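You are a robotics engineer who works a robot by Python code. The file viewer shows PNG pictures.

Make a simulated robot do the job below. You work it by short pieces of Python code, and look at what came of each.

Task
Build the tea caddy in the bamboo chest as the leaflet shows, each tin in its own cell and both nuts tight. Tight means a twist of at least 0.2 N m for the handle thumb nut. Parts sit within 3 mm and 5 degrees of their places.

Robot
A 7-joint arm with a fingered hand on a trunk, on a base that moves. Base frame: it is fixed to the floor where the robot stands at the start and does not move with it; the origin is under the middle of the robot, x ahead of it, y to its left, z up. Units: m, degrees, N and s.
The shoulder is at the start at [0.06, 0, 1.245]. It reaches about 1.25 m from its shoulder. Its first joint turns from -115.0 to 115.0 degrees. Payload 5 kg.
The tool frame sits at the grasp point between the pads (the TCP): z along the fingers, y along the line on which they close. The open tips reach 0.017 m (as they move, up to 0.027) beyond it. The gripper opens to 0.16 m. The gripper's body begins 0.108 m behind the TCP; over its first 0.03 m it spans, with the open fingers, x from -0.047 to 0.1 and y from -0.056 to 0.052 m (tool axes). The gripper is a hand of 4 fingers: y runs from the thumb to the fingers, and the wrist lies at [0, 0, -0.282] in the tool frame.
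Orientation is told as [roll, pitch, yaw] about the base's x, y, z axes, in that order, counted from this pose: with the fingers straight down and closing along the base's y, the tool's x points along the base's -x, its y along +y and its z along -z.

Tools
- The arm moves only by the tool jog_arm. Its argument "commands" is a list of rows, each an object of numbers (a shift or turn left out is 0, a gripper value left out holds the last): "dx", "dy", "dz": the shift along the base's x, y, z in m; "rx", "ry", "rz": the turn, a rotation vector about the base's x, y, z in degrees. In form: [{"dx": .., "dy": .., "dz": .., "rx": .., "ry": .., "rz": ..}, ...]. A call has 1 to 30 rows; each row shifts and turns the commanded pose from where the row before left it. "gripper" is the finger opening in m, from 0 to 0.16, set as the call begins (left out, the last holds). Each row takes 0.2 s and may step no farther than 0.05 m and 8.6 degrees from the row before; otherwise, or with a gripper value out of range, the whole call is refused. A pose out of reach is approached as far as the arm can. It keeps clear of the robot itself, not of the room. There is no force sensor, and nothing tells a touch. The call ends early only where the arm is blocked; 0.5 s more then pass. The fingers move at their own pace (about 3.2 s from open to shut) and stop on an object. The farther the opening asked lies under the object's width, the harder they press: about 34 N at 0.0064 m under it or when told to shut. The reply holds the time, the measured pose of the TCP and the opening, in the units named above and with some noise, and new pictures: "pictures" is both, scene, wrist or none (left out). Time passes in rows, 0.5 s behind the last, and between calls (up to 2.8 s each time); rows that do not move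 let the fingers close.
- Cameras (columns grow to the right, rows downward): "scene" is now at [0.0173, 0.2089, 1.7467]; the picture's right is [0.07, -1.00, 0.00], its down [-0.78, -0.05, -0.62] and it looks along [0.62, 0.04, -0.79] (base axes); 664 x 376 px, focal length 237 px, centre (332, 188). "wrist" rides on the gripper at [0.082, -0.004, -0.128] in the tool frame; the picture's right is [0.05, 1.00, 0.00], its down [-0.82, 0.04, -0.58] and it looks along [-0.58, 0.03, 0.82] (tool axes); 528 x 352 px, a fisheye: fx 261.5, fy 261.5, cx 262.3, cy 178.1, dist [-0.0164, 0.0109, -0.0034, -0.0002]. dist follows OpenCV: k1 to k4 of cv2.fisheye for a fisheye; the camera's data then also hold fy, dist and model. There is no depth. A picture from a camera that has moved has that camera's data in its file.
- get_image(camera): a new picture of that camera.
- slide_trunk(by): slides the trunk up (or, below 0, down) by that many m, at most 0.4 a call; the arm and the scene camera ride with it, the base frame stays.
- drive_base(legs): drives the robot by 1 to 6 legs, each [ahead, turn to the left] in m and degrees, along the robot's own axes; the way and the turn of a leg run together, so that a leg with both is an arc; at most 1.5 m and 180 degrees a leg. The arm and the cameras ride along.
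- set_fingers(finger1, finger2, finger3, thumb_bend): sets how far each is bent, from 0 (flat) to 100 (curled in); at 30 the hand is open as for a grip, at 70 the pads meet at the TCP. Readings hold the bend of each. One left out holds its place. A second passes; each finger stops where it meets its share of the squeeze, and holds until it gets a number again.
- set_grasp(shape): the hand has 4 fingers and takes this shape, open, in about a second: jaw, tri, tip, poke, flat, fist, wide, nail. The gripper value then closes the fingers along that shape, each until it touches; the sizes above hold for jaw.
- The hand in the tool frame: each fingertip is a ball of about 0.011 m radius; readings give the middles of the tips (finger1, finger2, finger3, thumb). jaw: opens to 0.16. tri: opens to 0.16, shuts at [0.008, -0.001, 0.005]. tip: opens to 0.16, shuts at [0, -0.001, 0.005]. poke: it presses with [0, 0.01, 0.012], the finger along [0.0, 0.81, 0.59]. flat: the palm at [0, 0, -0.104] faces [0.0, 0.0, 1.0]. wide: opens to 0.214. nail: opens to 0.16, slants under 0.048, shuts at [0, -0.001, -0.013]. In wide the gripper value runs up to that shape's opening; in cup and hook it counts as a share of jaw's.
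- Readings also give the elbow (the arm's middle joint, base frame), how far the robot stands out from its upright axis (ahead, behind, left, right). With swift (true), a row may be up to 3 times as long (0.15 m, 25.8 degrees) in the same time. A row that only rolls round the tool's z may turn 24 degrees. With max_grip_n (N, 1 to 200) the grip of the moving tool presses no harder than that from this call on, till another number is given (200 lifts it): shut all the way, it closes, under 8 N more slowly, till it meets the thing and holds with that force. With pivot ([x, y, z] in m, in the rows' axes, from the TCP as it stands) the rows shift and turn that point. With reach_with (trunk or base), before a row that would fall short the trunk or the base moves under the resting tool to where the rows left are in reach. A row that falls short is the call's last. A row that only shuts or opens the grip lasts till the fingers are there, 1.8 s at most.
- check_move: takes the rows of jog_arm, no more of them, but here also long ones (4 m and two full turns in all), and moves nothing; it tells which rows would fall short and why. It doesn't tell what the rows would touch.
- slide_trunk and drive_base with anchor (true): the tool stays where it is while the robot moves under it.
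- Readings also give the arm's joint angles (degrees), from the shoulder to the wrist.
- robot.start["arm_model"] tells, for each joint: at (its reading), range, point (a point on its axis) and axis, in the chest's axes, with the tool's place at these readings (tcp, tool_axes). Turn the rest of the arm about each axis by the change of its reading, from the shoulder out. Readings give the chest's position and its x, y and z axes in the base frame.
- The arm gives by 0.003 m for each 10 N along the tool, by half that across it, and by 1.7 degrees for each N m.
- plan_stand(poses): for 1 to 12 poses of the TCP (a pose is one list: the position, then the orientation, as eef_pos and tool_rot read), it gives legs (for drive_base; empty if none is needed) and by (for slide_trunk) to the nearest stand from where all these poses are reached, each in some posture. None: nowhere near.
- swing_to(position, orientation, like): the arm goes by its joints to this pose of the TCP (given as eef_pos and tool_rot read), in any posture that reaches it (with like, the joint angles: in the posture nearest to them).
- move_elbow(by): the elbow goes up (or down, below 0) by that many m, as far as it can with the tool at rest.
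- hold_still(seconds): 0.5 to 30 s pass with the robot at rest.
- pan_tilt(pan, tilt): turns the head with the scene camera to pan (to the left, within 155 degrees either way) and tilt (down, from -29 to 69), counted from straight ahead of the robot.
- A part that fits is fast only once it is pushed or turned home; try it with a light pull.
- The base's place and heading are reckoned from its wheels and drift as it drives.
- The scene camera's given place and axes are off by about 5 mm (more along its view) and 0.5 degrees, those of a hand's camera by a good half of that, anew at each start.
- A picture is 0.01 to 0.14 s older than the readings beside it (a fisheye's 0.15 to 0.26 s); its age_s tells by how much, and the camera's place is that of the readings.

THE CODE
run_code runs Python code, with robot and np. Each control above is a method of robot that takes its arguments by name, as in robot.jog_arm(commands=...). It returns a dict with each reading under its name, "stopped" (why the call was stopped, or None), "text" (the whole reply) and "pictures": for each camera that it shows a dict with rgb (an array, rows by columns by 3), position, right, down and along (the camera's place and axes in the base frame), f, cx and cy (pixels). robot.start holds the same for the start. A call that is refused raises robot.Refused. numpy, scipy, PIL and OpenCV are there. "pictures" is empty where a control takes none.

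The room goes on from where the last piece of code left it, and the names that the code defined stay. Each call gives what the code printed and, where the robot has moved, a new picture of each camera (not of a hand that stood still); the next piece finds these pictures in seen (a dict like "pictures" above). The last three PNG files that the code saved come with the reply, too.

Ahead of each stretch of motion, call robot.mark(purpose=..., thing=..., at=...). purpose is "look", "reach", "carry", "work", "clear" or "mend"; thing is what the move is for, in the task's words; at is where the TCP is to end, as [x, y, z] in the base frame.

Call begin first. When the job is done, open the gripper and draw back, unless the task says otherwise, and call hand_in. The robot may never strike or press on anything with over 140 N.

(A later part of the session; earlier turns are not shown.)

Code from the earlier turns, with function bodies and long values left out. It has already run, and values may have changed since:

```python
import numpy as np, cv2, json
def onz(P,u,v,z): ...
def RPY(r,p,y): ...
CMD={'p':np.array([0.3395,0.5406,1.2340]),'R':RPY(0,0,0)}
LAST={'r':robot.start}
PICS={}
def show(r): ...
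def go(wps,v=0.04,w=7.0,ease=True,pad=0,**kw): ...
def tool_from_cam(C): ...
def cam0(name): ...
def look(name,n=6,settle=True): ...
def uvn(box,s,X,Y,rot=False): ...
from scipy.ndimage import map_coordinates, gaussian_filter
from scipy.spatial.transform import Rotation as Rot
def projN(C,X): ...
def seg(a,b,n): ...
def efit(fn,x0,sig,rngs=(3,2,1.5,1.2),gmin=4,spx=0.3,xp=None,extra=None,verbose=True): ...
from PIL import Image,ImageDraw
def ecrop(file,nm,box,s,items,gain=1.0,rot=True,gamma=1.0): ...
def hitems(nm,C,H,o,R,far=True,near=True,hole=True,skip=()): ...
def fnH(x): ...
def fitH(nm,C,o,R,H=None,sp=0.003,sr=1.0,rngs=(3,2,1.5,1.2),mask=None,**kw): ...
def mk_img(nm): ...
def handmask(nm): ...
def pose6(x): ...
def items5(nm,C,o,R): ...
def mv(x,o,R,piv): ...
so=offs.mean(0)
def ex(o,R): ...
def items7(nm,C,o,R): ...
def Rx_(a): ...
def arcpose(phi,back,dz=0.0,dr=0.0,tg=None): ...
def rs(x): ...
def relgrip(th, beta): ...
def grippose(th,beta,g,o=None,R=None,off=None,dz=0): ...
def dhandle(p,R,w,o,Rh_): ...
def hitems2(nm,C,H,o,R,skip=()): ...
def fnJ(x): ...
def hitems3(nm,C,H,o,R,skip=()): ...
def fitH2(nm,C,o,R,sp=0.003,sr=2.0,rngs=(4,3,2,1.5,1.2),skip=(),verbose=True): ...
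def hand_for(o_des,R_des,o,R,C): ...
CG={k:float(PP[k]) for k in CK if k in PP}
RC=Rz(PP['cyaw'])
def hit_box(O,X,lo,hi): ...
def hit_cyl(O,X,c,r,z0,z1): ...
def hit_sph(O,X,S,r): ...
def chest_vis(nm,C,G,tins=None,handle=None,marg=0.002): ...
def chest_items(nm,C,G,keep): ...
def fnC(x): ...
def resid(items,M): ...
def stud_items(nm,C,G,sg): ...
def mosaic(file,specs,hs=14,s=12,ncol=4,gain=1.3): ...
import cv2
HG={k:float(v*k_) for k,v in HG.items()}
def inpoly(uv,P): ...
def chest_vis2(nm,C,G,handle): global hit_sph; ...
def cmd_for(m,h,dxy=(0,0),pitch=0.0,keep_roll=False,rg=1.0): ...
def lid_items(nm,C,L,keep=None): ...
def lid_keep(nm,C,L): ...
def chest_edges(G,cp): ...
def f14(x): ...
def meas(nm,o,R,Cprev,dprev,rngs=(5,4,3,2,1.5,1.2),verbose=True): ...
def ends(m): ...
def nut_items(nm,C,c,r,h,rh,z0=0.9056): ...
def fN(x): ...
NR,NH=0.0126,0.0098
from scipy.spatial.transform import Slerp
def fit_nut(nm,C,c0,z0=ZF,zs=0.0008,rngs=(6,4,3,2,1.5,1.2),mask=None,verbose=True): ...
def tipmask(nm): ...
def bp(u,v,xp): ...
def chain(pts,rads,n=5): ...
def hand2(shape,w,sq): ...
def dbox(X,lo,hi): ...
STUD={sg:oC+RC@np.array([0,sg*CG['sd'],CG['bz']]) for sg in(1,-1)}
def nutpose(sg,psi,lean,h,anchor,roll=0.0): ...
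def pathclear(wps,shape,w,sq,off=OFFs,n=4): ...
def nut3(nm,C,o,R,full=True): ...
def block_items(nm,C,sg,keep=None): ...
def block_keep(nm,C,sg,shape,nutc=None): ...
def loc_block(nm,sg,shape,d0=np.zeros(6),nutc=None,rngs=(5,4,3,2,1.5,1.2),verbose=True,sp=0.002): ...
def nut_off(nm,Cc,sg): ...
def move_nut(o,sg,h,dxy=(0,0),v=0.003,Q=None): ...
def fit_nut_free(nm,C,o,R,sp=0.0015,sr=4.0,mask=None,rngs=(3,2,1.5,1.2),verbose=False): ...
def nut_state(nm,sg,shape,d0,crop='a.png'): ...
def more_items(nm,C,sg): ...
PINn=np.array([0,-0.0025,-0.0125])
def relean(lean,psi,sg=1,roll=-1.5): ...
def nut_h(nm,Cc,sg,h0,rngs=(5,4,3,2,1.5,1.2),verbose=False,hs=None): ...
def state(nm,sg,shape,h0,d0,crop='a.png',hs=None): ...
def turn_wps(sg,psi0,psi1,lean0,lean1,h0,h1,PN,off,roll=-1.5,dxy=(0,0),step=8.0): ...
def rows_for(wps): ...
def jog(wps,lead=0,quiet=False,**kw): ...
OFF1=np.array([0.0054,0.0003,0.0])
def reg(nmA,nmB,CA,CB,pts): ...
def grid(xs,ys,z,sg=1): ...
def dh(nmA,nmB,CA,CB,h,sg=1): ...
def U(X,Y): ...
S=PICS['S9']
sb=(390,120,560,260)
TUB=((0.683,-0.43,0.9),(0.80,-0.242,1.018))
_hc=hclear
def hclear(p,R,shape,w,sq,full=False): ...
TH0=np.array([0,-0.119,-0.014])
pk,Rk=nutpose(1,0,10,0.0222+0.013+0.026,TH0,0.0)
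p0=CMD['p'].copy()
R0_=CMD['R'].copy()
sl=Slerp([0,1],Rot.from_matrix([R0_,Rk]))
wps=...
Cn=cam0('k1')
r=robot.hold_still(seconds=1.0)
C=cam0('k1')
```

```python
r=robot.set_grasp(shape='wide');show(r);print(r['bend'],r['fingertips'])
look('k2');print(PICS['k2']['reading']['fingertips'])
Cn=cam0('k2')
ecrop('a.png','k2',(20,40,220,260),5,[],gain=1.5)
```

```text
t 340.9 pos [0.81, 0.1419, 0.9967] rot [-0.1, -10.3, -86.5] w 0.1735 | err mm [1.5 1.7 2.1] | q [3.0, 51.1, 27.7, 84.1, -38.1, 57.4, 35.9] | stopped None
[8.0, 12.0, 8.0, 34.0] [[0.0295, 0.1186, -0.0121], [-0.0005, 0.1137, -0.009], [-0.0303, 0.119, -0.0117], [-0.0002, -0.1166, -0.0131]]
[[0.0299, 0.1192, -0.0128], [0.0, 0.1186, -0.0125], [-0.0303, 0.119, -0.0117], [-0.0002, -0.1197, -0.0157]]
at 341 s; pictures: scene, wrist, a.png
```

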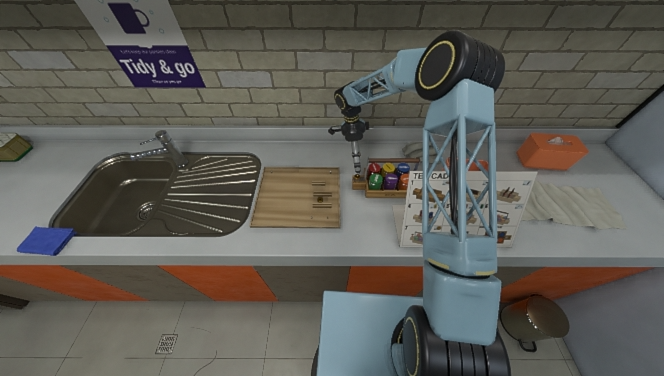

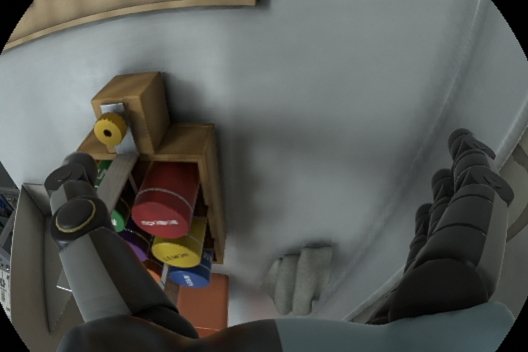

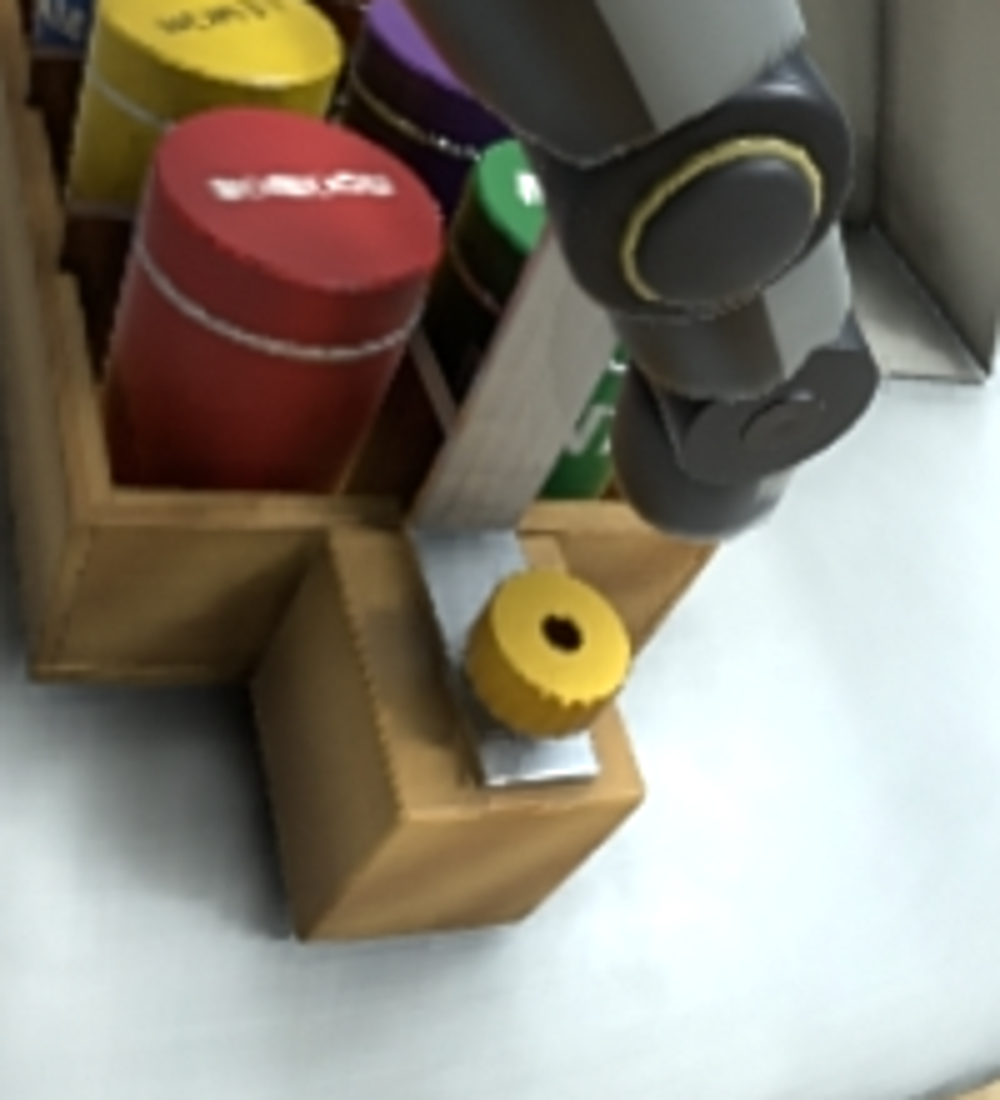

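```python
import inspect
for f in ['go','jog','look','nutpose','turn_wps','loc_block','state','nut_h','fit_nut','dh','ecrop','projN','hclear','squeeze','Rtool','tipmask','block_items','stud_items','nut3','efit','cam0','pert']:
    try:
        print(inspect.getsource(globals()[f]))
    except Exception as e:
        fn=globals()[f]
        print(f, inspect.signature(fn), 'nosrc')
print(CMD, TH0, PINn, STUD, OFF1)
```

```text
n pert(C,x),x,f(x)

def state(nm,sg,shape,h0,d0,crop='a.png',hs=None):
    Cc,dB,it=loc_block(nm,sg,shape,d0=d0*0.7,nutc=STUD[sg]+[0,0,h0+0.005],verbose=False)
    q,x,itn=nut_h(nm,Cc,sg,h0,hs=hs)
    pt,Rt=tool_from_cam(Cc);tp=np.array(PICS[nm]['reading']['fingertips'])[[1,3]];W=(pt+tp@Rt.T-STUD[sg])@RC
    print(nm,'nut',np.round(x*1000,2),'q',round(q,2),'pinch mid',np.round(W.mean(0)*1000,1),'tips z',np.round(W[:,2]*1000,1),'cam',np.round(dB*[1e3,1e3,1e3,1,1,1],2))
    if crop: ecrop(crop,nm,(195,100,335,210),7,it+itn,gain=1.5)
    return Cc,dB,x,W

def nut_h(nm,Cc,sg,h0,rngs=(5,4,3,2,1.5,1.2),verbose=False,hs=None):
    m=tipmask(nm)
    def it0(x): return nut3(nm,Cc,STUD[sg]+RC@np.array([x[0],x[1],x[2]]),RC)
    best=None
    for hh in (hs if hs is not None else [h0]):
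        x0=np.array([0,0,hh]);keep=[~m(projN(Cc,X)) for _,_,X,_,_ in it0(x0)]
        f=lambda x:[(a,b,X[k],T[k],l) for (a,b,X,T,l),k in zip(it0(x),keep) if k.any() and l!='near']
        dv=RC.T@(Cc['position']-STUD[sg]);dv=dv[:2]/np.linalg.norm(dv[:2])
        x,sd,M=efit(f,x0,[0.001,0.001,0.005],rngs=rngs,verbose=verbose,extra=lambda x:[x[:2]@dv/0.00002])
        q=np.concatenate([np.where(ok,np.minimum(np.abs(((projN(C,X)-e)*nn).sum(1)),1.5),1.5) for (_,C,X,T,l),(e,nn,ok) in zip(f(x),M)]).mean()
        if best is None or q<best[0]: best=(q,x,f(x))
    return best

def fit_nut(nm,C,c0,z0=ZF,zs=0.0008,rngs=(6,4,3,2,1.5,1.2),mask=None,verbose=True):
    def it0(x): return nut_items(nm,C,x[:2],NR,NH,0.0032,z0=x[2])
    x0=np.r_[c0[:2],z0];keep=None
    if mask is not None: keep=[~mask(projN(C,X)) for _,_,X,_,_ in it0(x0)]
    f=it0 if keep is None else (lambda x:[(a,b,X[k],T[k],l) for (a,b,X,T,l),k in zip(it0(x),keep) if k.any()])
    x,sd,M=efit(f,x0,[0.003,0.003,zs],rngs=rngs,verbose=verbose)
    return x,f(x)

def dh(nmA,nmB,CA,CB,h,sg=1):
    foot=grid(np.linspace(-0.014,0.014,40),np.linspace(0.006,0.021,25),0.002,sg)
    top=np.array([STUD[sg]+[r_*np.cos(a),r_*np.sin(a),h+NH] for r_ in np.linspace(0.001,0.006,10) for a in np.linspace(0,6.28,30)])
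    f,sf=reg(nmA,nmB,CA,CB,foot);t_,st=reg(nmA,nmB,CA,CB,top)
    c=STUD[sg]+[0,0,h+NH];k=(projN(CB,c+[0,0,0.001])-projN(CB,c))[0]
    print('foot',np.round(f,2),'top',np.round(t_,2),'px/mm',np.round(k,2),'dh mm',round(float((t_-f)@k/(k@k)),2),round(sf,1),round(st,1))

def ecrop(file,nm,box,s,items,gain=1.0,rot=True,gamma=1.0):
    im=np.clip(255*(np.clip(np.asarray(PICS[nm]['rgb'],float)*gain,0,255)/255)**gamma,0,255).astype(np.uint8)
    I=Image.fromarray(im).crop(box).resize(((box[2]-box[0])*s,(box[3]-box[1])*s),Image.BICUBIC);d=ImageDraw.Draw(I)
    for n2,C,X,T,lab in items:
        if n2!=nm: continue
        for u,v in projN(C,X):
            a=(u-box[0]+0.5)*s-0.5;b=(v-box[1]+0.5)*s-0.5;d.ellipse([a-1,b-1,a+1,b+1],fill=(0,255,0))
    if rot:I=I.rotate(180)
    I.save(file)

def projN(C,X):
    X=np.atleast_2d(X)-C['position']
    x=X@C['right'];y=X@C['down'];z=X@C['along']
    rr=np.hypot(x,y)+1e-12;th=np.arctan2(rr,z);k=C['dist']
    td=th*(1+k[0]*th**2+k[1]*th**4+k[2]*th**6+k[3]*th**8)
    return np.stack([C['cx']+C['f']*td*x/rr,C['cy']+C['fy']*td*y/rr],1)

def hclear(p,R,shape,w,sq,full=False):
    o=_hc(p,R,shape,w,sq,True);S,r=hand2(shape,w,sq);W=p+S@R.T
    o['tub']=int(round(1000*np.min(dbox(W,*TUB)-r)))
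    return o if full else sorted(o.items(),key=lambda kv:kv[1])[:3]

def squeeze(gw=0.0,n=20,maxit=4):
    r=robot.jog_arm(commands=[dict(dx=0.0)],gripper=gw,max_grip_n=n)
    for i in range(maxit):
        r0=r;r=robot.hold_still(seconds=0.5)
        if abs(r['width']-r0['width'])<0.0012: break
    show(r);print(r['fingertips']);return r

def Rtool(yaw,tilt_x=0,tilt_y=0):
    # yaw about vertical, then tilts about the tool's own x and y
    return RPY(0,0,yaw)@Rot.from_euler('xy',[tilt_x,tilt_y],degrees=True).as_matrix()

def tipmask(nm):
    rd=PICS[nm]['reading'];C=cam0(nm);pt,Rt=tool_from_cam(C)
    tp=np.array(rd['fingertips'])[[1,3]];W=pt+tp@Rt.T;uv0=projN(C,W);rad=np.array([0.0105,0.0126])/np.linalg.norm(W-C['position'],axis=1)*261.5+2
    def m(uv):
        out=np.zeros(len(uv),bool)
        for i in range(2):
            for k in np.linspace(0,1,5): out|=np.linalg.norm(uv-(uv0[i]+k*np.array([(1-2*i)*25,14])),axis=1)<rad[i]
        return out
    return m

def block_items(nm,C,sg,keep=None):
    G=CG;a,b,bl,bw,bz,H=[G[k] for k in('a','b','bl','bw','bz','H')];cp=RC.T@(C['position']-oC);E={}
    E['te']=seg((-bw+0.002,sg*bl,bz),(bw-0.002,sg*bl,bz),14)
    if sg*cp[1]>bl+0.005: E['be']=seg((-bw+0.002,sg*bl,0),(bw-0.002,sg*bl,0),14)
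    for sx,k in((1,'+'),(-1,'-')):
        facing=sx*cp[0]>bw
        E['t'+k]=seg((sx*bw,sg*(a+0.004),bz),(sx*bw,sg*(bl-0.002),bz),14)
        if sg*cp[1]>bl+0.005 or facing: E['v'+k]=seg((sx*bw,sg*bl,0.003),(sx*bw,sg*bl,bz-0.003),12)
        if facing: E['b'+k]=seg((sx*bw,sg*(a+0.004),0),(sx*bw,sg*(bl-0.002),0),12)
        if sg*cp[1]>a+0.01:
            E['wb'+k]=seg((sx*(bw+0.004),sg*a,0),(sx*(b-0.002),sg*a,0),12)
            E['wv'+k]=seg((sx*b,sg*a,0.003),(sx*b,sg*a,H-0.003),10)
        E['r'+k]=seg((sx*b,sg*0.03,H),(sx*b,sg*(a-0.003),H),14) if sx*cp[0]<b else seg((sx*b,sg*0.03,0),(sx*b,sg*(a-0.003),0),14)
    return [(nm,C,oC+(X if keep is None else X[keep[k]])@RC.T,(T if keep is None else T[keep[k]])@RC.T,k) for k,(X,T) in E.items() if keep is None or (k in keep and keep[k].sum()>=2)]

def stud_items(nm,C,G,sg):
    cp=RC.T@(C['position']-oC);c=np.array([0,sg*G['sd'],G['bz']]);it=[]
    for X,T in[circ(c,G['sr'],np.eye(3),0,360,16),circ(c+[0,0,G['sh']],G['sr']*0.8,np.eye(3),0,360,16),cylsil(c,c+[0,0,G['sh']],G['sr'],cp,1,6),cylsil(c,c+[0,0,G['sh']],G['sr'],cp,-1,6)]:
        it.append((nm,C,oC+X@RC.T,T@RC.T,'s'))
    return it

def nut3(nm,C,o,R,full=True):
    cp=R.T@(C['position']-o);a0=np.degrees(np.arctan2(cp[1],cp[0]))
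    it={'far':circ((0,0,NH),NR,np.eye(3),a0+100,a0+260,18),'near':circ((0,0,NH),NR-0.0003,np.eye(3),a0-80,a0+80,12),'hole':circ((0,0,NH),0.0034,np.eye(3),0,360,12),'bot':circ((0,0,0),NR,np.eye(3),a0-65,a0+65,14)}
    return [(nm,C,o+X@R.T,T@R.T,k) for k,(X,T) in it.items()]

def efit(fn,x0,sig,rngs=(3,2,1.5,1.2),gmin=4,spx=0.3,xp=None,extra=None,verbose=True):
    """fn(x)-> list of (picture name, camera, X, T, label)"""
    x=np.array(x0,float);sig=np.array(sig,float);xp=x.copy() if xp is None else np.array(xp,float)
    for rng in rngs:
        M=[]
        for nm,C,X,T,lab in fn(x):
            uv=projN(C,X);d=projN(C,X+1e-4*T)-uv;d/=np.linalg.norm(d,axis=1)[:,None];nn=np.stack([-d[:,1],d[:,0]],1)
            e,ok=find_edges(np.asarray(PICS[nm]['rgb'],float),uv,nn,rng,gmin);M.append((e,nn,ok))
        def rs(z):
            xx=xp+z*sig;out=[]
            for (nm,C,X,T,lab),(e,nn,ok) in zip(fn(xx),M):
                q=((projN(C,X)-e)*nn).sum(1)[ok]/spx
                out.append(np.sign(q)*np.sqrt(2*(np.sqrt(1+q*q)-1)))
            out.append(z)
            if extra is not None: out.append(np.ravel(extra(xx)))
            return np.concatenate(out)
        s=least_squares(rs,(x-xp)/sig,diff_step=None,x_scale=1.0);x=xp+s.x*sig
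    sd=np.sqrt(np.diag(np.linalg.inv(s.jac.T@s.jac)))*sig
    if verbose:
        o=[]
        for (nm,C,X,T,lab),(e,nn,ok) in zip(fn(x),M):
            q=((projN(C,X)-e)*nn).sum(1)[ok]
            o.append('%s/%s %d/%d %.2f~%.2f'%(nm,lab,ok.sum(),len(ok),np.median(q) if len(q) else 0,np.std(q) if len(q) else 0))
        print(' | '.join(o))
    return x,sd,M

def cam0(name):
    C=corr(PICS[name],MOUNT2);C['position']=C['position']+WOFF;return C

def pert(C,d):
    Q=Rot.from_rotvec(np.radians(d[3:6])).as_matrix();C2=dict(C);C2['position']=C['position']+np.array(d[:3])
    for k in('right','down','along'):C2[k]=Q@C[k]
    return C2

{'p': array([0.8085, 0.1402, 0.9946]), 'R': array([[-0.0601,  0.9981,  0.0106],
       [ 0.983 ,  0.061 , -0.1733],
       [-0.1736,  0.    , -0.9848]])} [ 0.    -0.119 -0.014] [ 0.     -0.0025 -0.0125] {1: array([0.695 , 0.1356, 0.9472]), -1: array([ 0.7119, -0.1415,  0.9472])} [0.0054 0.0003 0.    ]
at 341 s; pictures: none, as the robot has not moved
```

```python
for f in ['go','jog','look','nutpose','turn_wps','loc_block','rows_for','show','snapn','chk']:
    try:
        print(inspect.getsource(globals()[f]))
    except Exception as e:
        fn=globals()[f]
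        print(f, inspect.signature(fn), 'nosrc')
Image.fromarray(np.asarray(PICS['k2']['rgb'])).resize((1056,704),Image.BICUBIC).save('a.png')
print(PICS['k2']['reading'])
```

```text
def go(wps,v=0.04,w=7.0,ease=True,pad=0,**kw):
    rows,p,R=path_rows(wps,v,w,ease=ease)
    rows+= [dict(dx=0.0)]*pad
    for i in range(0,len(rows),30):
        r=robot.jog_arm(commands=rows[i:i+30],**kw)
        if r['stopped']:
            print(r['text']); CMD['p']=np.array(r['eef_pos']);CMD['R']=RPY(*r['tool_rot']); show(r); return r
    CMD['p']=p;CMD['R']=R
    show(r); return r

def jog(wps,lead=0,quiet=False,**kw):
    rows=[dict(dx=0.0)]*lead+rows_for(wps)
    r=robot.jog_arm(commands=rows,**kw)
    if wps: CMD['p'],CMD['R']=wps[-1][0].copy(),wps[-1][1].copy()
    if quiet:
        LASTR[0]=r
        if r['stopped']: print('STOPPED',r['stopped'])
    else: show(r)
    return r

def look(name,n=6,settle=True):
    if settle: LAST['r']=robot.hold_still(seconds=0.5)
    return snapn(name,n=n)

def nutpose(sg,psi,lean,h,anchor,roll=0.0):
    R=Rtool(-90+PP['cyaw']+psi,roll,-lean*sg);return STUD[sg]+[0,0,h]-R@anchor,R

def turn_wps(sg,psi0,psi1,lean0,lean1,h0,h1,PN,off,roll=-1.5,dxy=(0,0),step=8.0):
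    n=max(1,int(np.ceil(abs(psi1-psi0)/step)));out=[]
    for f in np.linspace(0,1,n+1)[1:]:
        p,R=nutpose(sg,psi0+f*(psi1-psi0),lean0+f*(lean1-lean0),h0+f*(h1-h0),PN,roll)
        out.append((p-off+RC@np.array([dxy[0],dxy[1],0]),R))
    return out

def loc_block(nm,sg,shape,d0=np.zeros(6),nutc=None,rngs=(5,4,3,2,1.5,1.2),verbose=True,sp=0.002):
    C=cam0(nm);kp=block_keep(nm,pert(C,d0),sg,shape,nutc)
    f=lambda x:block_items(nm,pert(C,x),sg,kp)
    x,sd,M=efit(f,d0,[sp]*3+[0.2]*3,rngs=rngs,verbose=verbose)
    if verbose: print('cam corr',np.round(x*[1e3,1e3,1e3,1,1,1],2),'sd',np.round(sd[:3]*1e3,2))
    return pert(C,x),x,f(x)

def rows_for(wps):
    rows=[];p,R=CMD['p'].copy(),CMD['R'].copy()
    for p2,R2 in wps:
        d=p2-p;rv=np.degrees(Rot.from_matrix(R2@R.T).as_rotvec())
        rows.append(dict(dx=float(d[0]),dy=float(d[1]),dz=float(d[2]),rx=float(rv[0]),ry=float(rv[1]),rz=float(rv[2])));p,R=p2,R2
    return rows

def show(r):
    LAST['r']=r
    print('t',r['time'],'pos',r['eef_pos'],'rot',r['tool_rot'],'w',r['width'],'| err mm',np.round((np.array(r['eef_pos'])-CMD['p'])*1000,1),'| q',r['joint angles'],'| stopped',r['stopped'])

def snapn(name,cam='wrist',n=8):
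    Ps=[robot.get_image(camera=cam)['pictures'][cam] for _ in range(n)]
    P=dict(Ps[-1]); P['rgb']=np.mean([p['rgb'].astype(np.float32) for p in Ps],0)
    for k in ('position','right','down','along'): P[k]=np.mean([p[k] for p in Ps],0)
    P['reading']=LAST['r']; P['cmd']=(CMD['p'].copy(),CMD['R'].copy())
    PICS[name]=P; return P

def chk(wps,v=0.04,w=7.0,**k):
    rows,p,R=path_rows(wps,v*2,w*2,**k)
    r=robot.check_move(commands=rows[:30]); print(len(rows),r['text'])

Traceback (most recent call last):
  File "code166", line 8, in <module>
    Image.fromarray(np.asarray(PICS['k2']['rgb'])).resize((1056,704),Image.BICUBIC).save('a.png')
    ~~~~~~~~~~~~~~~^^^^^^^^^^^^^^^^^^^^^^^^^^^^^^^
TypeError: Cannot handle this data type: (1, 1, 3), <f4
at 341 s; pictures: none, as the robot has not moved
```

```python
Image.fromarray(np.asarray(PICS['k2']['rgb']).astype(np.uint8)).resize((1056,704),Image.BICUBIC).rotate(180).save('a.png')
print({k:v for k,v in PICS['k2']['reading'].items() if k not in('pictures','text')})
Cc,dB,it=loc_block('k2',1,'nail',d0=np.zeros(6),nutc=STUD[1]+[0,0,0.017])
itn=nut3('k2',Cc,STUD[1]+[0,0,0.0121],RC)
ecrop('b.png','k2',(40,70,200,200),6,it+itn,gain=1.5)
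pt,Rt=tool_from_cam(Cc);print(pt,pt-CMD['p'])
tp=np.array(PICS['k2']['reading']['fingertips']);print(np.round((pt+tp@Rt.T-STUD[1])@RC*1000,1))
```

```text
{'stopped': None, 'time': 341.5, 'eef_pos': [0.81, 0.1419, 0.9967], 'tool_rot': [-0.1, -10.3, -86.5], 'width': 0.2138, 'shape': 'wide', 'bend': [8.0, 8.0, 8.0, 0.0], 'fingertips': [[0.0299, 0.1192, -0.0128], [0.0, 0.1186, -0.0125], [-0.0303, 0.119, -0.0117], [-0.0002, -0.1197, -0.0157]], 'joint angles': [3.0, 51.0, 27.7, 84.1, -38.1, 57.4, 35.9], 'elbow': [0.4738, -0.0014, 1.5298], 'trunk travel left (down, up)': [-0.6, 0.39], 'robot x, y, heading': [0.0024, -0.0001, -0.3], 'stands out': [0.944, 0.31, 0.35, 0.35], 'chest position': [-0.0003, -0.0006, 1.2447], 'chest axes': [[1.0, 0.0, -0.0001], [0.0, 1.0, -0.0001], [0.0001, 0.0001, 1.0]], 'head pan, tilt': [3.8, 51.9]}
k2/te 14/14 -0.09~0.56 | k2/be 14/14 0.17~0.19 | k2/t+ 14/14 0.04~0.23 | k2/v+ 12/12 -0.27~0.34 | k2/b+ 12/12 -0.68~0.11 | k2/wb+ 12/12 -0.15~0.42 | k2/wv+ 7/10 -0.31~0.23 | k2/r+ 14/14 0.19~0.38 | k2/t- 3/3 0.66~0.04 | k2/v- 12/12 0.11~0.07 | k2/wv- 7/7 0.11~0.07
cam corr [ 2.75  0.23 -0.25  0.03  0.28 -0.18] sd [0.44 0.4  0.33]
[0.8155 0.141  0.9967] [0.007  0.0008 0.0021]
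[[239.9  29.5  56.1]
 [239.3   0.   61.2]
 [239.7 -29.9  65.9]
 [  1.    0.9  65.6]]
at 341 s; pictures: a.png, b.png
```

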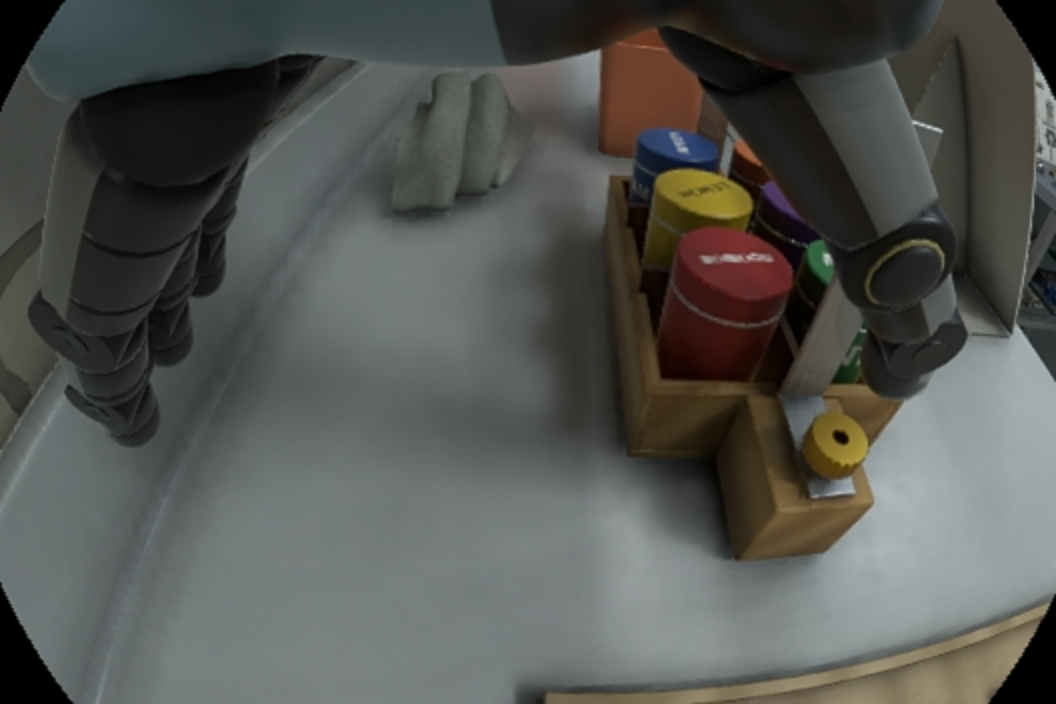

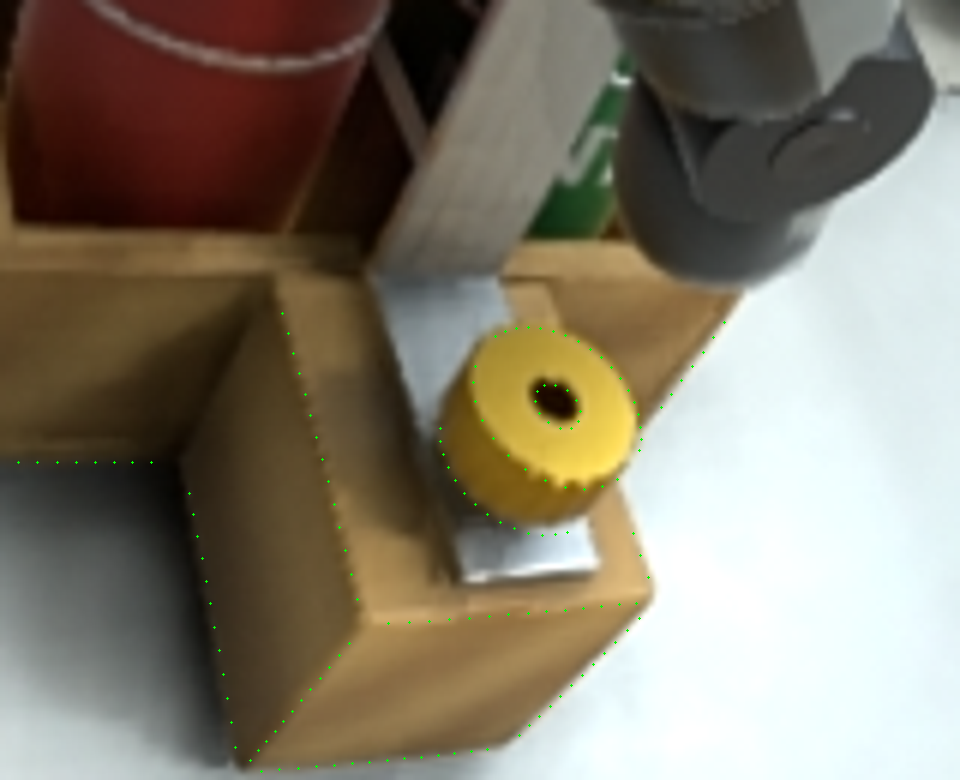

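```python
K={'p0':CMD['p'].copy(),'R':CMD['R'].copy(),'w0':np.array([0.001,0.0009,0.0656]),'sg':1}
def kp(u,v,z): return K['p0']+RC@(np.array([u,v,z])-K['w0'])
def thumbW(r):
    # thumb centre relative to the stud (chest axes), from the readings + offset found by camera
    R=RPY(*r['tool_rot']);return (np.array(r['eef_pos'])+K['off']+R@np.array(r['fingertips'][3])-STUD[K['sg']])@RC
r0=PICS['k2']['reading'];K['off']=np.zeros(3);K['off']=RC@(K['w0']-thumbW(r0));print(K['off'])
robot.mark(purpose='reach',thing='first brass thumb nut',at=kp(-0.011,0,0.037).round(4).tolist())
r=go([(kp(-0.011,0,0.037),K['R'])],v=0.012)
look('k3');print(thumbW(LAST['r'])*1000)
Cc,dB,it=loc_block('k3',1,'nail',d0=dB*0.8,nutc=STUD[1]+[0,0,0.017])
itn=nut3('k3',Cc,STUD[1]+[0,0,0.0121],RC)
ecrop('b.png','k3',(20,70,180,220),6,it+itn,gain=1.5)
pt,Rt=tool_from_cam(Cc);print(pt,pt-CMD['p'])
tp=np.array(PICS['k3']['reading']['fingertips']);print(np.round((pt+tp@Rt.T-STUD[1])@RC*1000,1));show(LAST['r'])
```

```text
[ 0.0055 -0.0007  0.0004]
t 342.6 pos [0.7969, 0.1411, 0.9663] rot [-0.1, -10.4, -86.5] w 0.2138 | err mm [0.3 2.6 0.3] | q [2.5, 51.9, 26.5, 86.5, -38.9, 54.2, 37.5] | stopped None
[-12.502    1.2562  35.5334]
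k3/te 14/14 -0.01~0.54 | k3/be 14/14 0.02~0.14 | k3/t+ 14/14 -0.08~0.26 | k3/v+ 12/12 -0.37~0.35 | k3/b+ 12/12 -0.67~0.18 | k3/wb+ 9/12 -0.19~0.40 | k3/wv+ 9/10 -0.06~0.58 | k3/r+ 14/14 0.28~0.21 | k3/t- 4/4 0.86~0.01 | k3/v- 12/12 0.24~0.12
cam corr [ 3.47  0.59  0.49  0.03  0.57 -0.2 ] sd [0.36 0.32 0.28]
[0.8033 0.1393 0.9669] [0.0067 0.0008 0.0009]
[[227.7  28.6  25.8]
 [227.1  -0.9  30.9]
 [227.5 -30.8  35.5]
 [-11.5   0.3  36.4]]
t 343.1 pos [0.7968, 0.141, 0.9664] rot [-0.2, -10.3, -86.5] w 0.2115 | err mm [0.2 2.5 0.4] | q [2.5, 51.9, 26.5, 86.4, -38.9, 54.3, 37.4] | stopped None
at 343 s; pictures: scene, wrist, b.png
```

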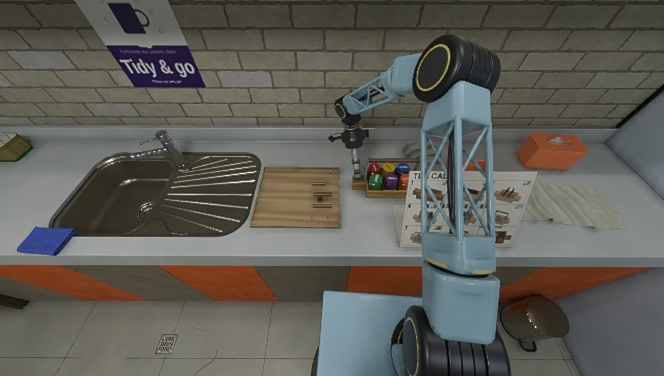

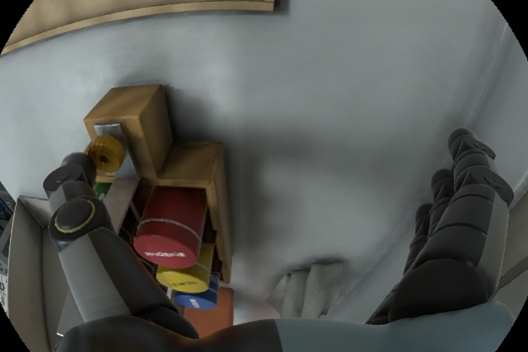

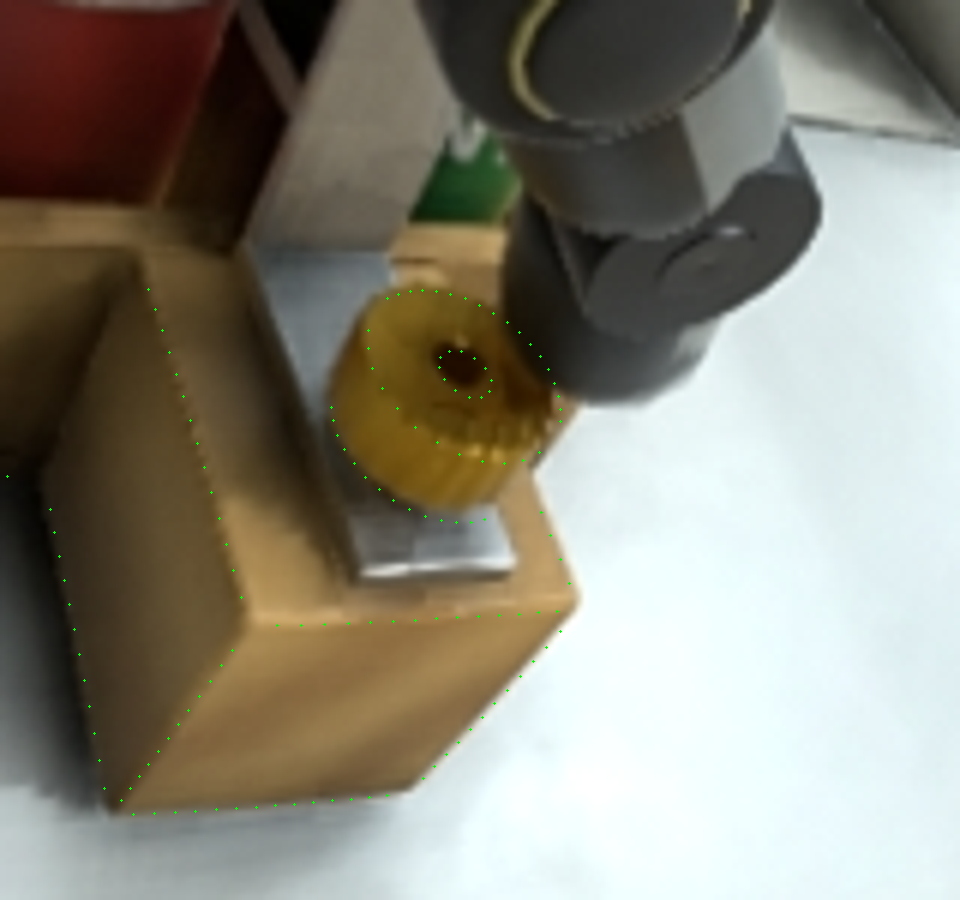

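```python
def ball_items(nm,C,c,rad):
    d=c-C['position'];L=np.linalg.norm(d);d/=L;a=np.cross(d,[0,0,1.]);a/=np.linalg.norm(a);b=np.cross(d,a)
    th=np.linspace(0,6.283,60);rr=rad*np.sqrt(1-(rad/L)**2);X=c-d*rad*rad/L+rr*(np.outer(np.cos(th),a)+np.outer(np.sin(th),b))
    return [(nm,C,X,X*0,'ball')]
c=pt+Rt@tp[3]
ecrop('b.png','k3',(30,110,150,220),8,ball_items('k3',Cc,c,0.013)+itn,gain=2.0)
c2,_=tool_from_cam(cam0('k2'));C2=cam0('k2');p2,R2=tool_from_cam(C2)
ecrop('a.png','k2',(30,110,150,220),8,ball_items('k2',C2,p2+R2@np.array(PICS['k2']['reading']['fingertips'][3]),0.013),gain=2.0)
print(PICS['k3']['reading']['fingertips'],PICS['k3']['reading']['bend'])
```

```text
[[0.0299, 0.1192, -0.0128], [0.0, 0.1186, -0.0125], [-0.0303, 0.119, -0.0117], [0.0002, -0.12, -0.0158]] [8.0, 8.0, 8.0, 0.0]
at 343 s; pictures: b.png, a.png
```

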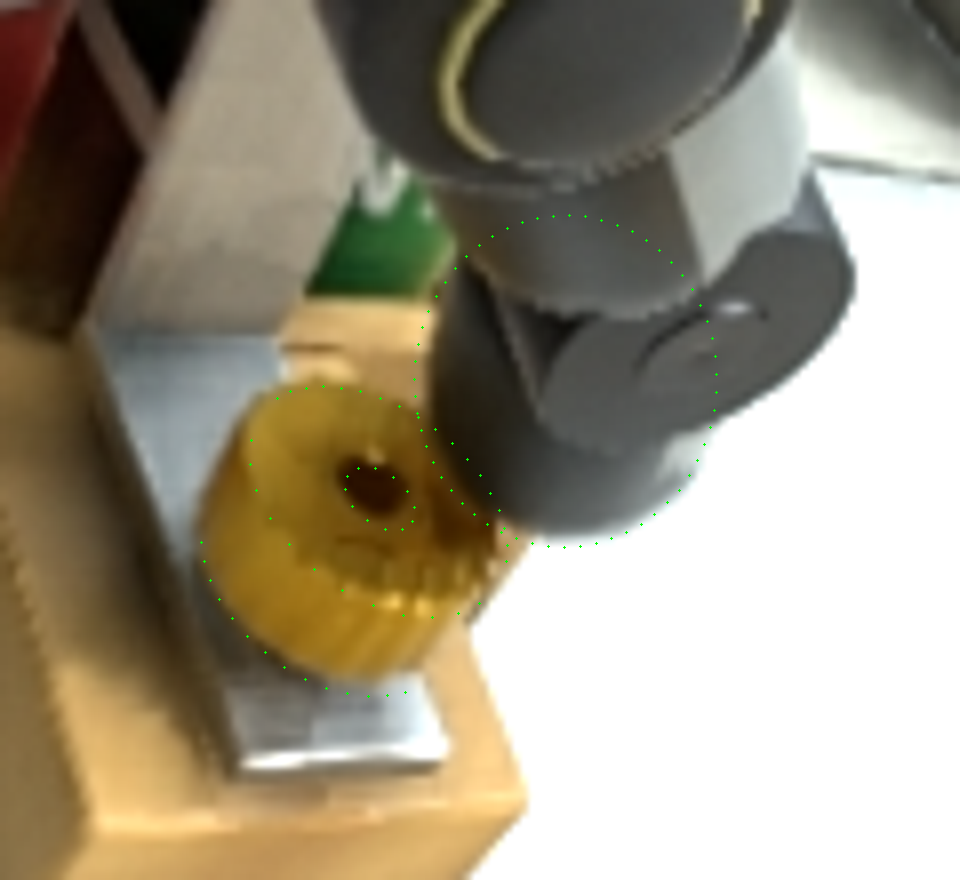

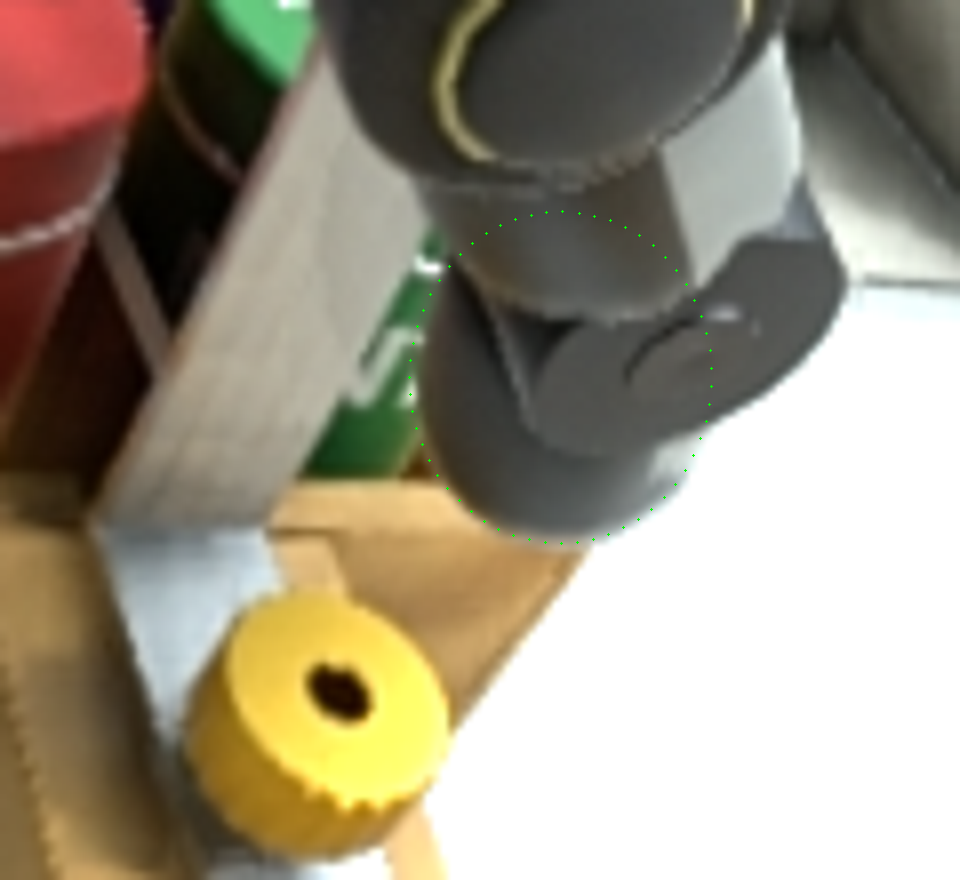

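```python
def crank_wps(turns,z0,rad=0.013,th0=180,npt=12,pitch=0.001,c=(0,0),rend=None):
    n=int(round(turns*npt));out=[]
    for i in range(1,n+1):
        th=np.radians(th0-360*i/npt);rr=rad if (rend is None or i<n) else rend
        out.append((kp(c[0]+rr*np.cos(th),c[1]+rr*np.sin(th),z0-pitch*i/npt),K['R']))
    return out
CK3,dK3=Cc,dB.copy()
wps=[(kp(-0.011,0,0.0345),K['R']),(kp(-0.0115,0,0.0322),K['R'])]+crank_wps(2,0.0322,rend=0.0115)
robot.mark(purpose='work',thing='first brass thumb nut: spin it down the stud',at=wps[-1][0].round(4).tolist())
r=jog(wps)
look('k4');print(thumbW(LAST['r'])*1000,LAST['r']['fingertips'][3]);show(LAST['r'])
Cc,dB,it=loc_block('k4',1,'nail',d0=dK3*0.8,nutc=STUD[1]+[0,0,0.017],verbose=False);print(dB)
itn=nut3('k4',Cc,STUD[1]+[0,0,0.0121],RC)
pt,Rt=tool_from_cam(Cc);tp=np.array(PICS['k4']['reading']['fingertips']);print(np.round((pt+tp@Rt.T-STUD[1])@RC*1000,1)[3])
ecrop('b.png','k4',(30,100,150,210),8,it+itn,gain=2.0)
```

```text
t 348.7 pos [0.7963, 0.1405, 0.962] rot [-1.3, -10.3, -86.1] w 0.2115 | err mm [0.2 2.  2.8] | q [3.1, 53.0, 27.6, 85.5, -39.4, 55.6, 37.0] | stopped None
[-13.0388   0.5441  32.9905] [0.0002, -0.12, -0.0158]
t 349.2 pos [0.796, 0.1407, 0.9618] rot [-1.2, -10.3, -86.1] w 0.2124 | err mm [-0.1  2.2  2.6] | q [3.1, 53.0, 27.5, 85.6, -39.4, 55.5, 37.0] | stopped None
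[ 0.0043 -0.0004  0.0012 -0.1252  0.5811 -0.2656]
[-11.8  -0.4  34.1]
at 349 s; pictures: scene, wrist, b.png
```

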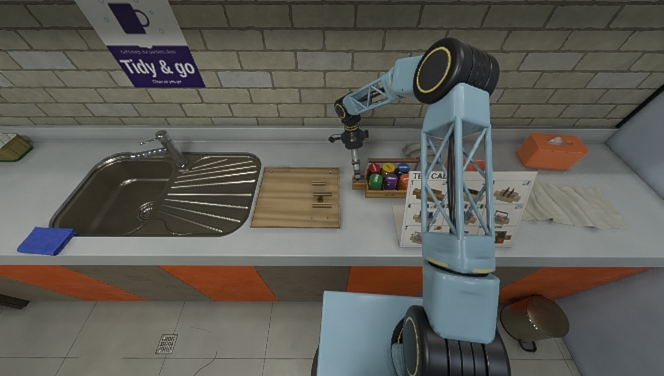

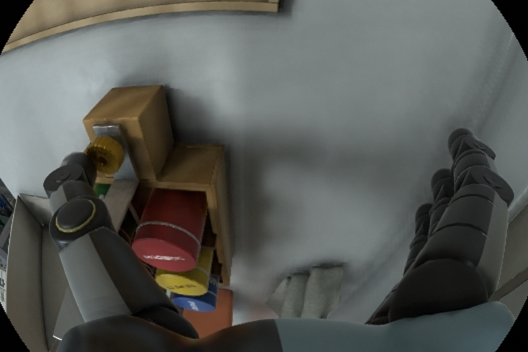

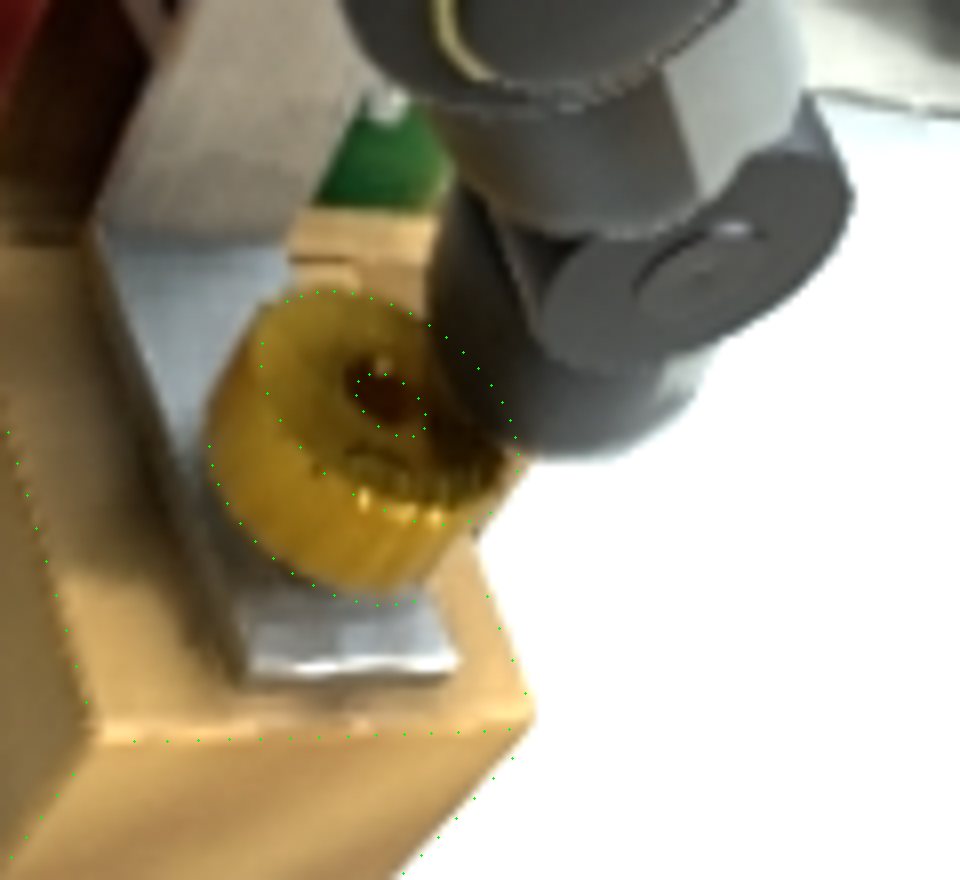

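```python
CK4,dK4=Cc,dB.copy()
def warp(nm,C,h,half=0.018,n=360,sg=1):
    u=np.linspace(-half,half,n);U,V=np.meshgrid(u,u[::-1])
    X=STUD[sg]+np.stack([U.ravel(),V.ravel(),np.full(U.size,h)],1)@RC.T
    uv=projN(C,X).astype(np.float32)
    return cv2.remap(np.asarray(PICS[nm]['rgb'],np.float32),uv[:,0].reshape(n,n),uv[:,1].reshape(n,n),cv2.INTER_CUBIC)
ims=[]
for h in (0.003,0.0219):
    ims.append(np.hstack([np.clip(warp(nm,C,h,0.025)*2.2,0,255) for nm,C in(('k3',CK3),('k4',CK4))]))
Image.fromarray(np.vstack(ims).astype(np.uint8)).save('a.png')
dh('k3','k4',CK3,CK4,0.0121)
```

```text
foot [-0.55 -0.04] top [ 0.53 -0.12] px/mm [-0.68  1.05] dh mm -0.52 7.5 5.2
at 349 s; pictures: a.png
```

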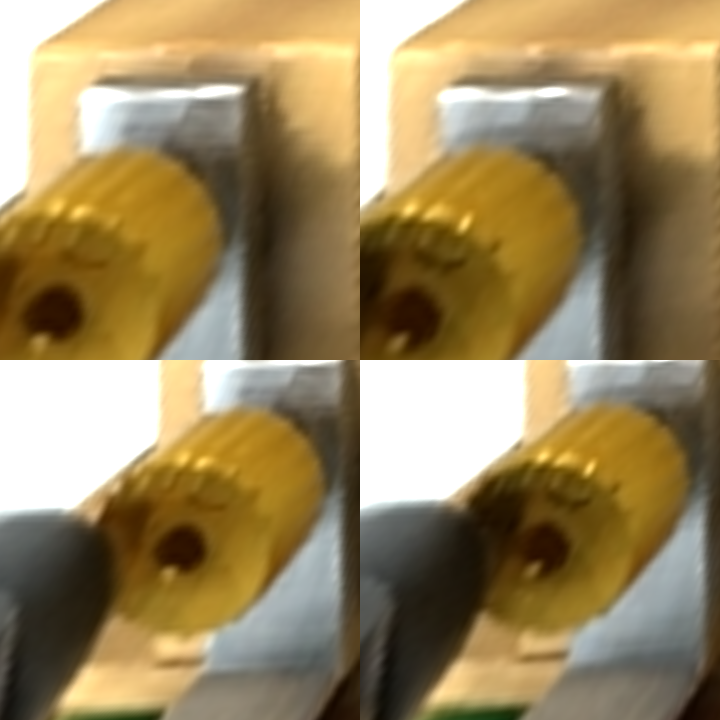

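```python
print(HG)
def foot_items(nm,C,sg,dx,FE=0.0195,FW=0.0112):
    o=STUD[sg]+RC@np.array([dx[0],dx[1],0]);z=0.003
    E={'fe':seg((-FW+0.002,sg*FE,z),(FW-0.002,sg*FE,z),14),'fl':seg((-FW,sg*0.012,z),(-FW,sg*(FE-0.001),z),10),
       'bt':seg((-0.02,sg*(CG['bl']-CG['sd']),0),(0.02,sg*(CG['bl']-CG['sd']),0),14)}
    return [(nm,C,o+X@RC.T,T@RC.T,k) for k,(X,T) in E.items()]
W3=np.clip(warp('k3',CK3,0.003,0.03,600)*2.0,0,255).astype(np.uint8)
I=Image.fromarray(W3);d=ImageDraw.Draw(I)
for k in range(0,601,50): d.line([(k,0),(k,8)],fill=(255,0,0));d.line([(0,k),(8,k)],fill=(255,0,0))
I.save('a.png')
print(CK3['position']-STUD[1])
```

```text
{'t': 0.002800834283053501, 'hw': 0.010600399277170684, 'Lf': 0.15208187780168875, 'Lu': 0.10342900318943814, 'Ht': 0.12653901487732797, 'Hb': 0.11609757301441662, 'rb': 0.008844867271555777, 'Lh': 0.1388, 'rh': 0.00364993855196704}
[0.0959 0.1048 0.1309]
at 349 s; pictures: a.png
```

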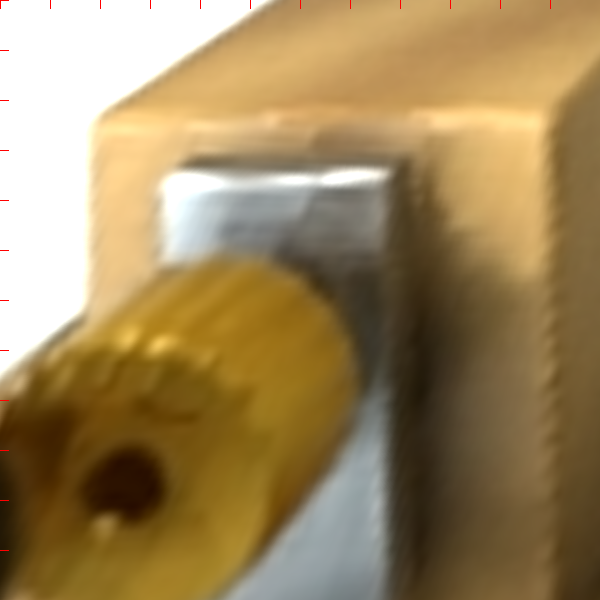

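```python
def nutH(nm,C,h0,sg=1,dbg=None):
    # lower edge of the nut against the foot's outer end, in the plane of the foot's top
    n=600;half=0.03;W=warp(nm,C,0.003,half,n,sg);s=2*half/(n-1)
    px=lambda u,v:((u+half)/s,(half-v)/s)
    def prof(P0,dirn,L,ch):
        t=np.linspace(-L,L,81);pts=P0[:,None,:]+t[None,:,None]*dirn[:,None,:];x,y=px(pts[...,0],pts[...,1])
        return t,map_coordinates(ch,[y,x],order=1).mean(0)
    def cross(t,p):
        g=np.abs(np.gradient(gaussian_filter(p,3)));i=np.argmax(g[5:-5])+5;w=np.clip(g-0.6*g[i],0,None);w[np.abs(np.arange(len(g))-i)>14]=0
        return (t*w).sum()/w.sum()
    blue=W[...,2];yel=(W[...,0]-W[...,2])/(W[...,0]+W[...,2]+5)
    cp=RC.T@(C['position']-STUD[sg]);Hc=cp[2]-0.003
    P0=np.array([[u,sg*0.0135] for u in np.linspace(-0.010,0.005,20)]);t,p=prof(P0,np.tile([0,sg*1.],(20,1)),0.003,blue);fv=cross(t,p)
    H=h0-0.003
    for _ in range(3):
        k=H/(Hc-H);c=-cp[:2]*k;a0=np.arctan2(cp[1],cp[0]);a=a0+np.radians(np.linspace(-35,40,30))*np.sign(cp[0]*cp[1]);D=np.stack([np.cos(a),np.sin(a)],1)
        t,p=prof(c+D*NR*(1+k),D,0.003,yel);e=cross(t,p)
        dv=cp[:2]/np.linalg.norm(cp[:2]);H-=e/((np.linalg.norm(cp[:2])*(D@dv).mean()-NR)*Hc/(Hc-H)**2)
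    return round((H+0.003)*1000,2),round(fv*1000,2)
CK2,dK2,_=loc_block('k2',1,'nail',d0=np.zeros(6),nutc=STUD[1]+[0,0,0.017],verbose=False)
for nm,C in(('k2',CK2),('k3',CK3),('k4',CK4)): print(nm,nutH(nm,C,0.013))
```

```text
k2 (np.float64(14.05), np.float64(-0.44))
k3 (np.float64(13.91), np.float64(-0.77))
k4 (np.float64(13.35), np.float64(-0.71))
at 349 s; pictures: none, as the robot has not moved
```

```python
def crank2(turns,top0,a_out=45,a_in=25,th0=180,npt=12,drop=0.0008,L=0.0089,c=(-0.0005,0.0),gain=1.06,a0=None):
    n=int(round(turns*npt));out=[];sg=K['sg']
    for i in range(1,n+1):
        th=np.radians(th0-360*i/npt);inn=max(0,-sg*np.sin(th))**2
        al=a_out+(a_in-a_out)*inn
        if a0 is not None and i<4: al=a0+(al-a0)*i/4
        al=np.radians(al);rr=(NR+L*np.sin(al))*gain
        out.append((kp(c[0]+rr*np.cos(th),c[1]+rr*np.sin(th),top0+L*np.cos(al)-drop*i/npt),K['R']))
    return out
def kstate(nm,d0,h0,box=(30,100,150,210),file='b.png'):
    look(nm);sg=K['sg']
    Cc,dB,it=loc_block(nm,sg,'nail',d0=d0*0.8,nutc=STUD[sg]+[0,0,h0+0.005],verbose=False)
    pt,Rt=tool_from_cam(Cc);tp=np.array(PICS[nm]['reading']['fingertips'])
    H=nutH(nm,Cc,h0,sg)
    print(nm,'nutH',H,'thumb',np.round((pt+tp@Rt.T-STUD[sg])@RC*1000,1)[3],'tip',tp[3],'cam',np.round(dB*[1e3,1e3,1e3,1,1,1],2));show(LAST['r'])
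    ecrop(file,nm,box,8,it+nut3(nm,Cc,STUD[sg]+[0,0,H[0]/1000-0.0012],RC),gain=2.0)
    return Cc,dB,H[0]/1000
wps=crank2(2,0.0216,a0=0)
robot.mark(purpose='work',thing='first brass thumb nut: spin it down the stud',at=wps[-1][0].round(4).tolist())
r=jog(wps)
CK5,dK5,H5=kstate('k5',dK4,0.012)
```

```text
t 354.4 pos [0.7871, 0.1394, 0.9561] rot [-0.1, -10.4, -86.5] w 0.214 | err mm [0.  1.5 0.8] | q [2.8, 52.1, 26.8, 88.2, -40.2, 52.9, 39.1] | stopped None
k5 nutH (np.float64(5.91), np.float64(-1.62)) thumb [-22.6  -0.1  27. ] tip [ 0.0002 -0.1197 -0.0158] cam [ 0.82  0.49  1.37 -0.09  0.91  0.11]
t 354.9 pos [0.7871, 0.1398, 0.9562] rot [-0.1, -10.3, -86.4] w 0.2123 | err mm [0.  1.9 0.9] | q [2.8, 52.1, 26.8, 88.2, -40.2, 52.8, 39.0] | stopped None
at 355 s; pictures: scene, wrist, b.png
```

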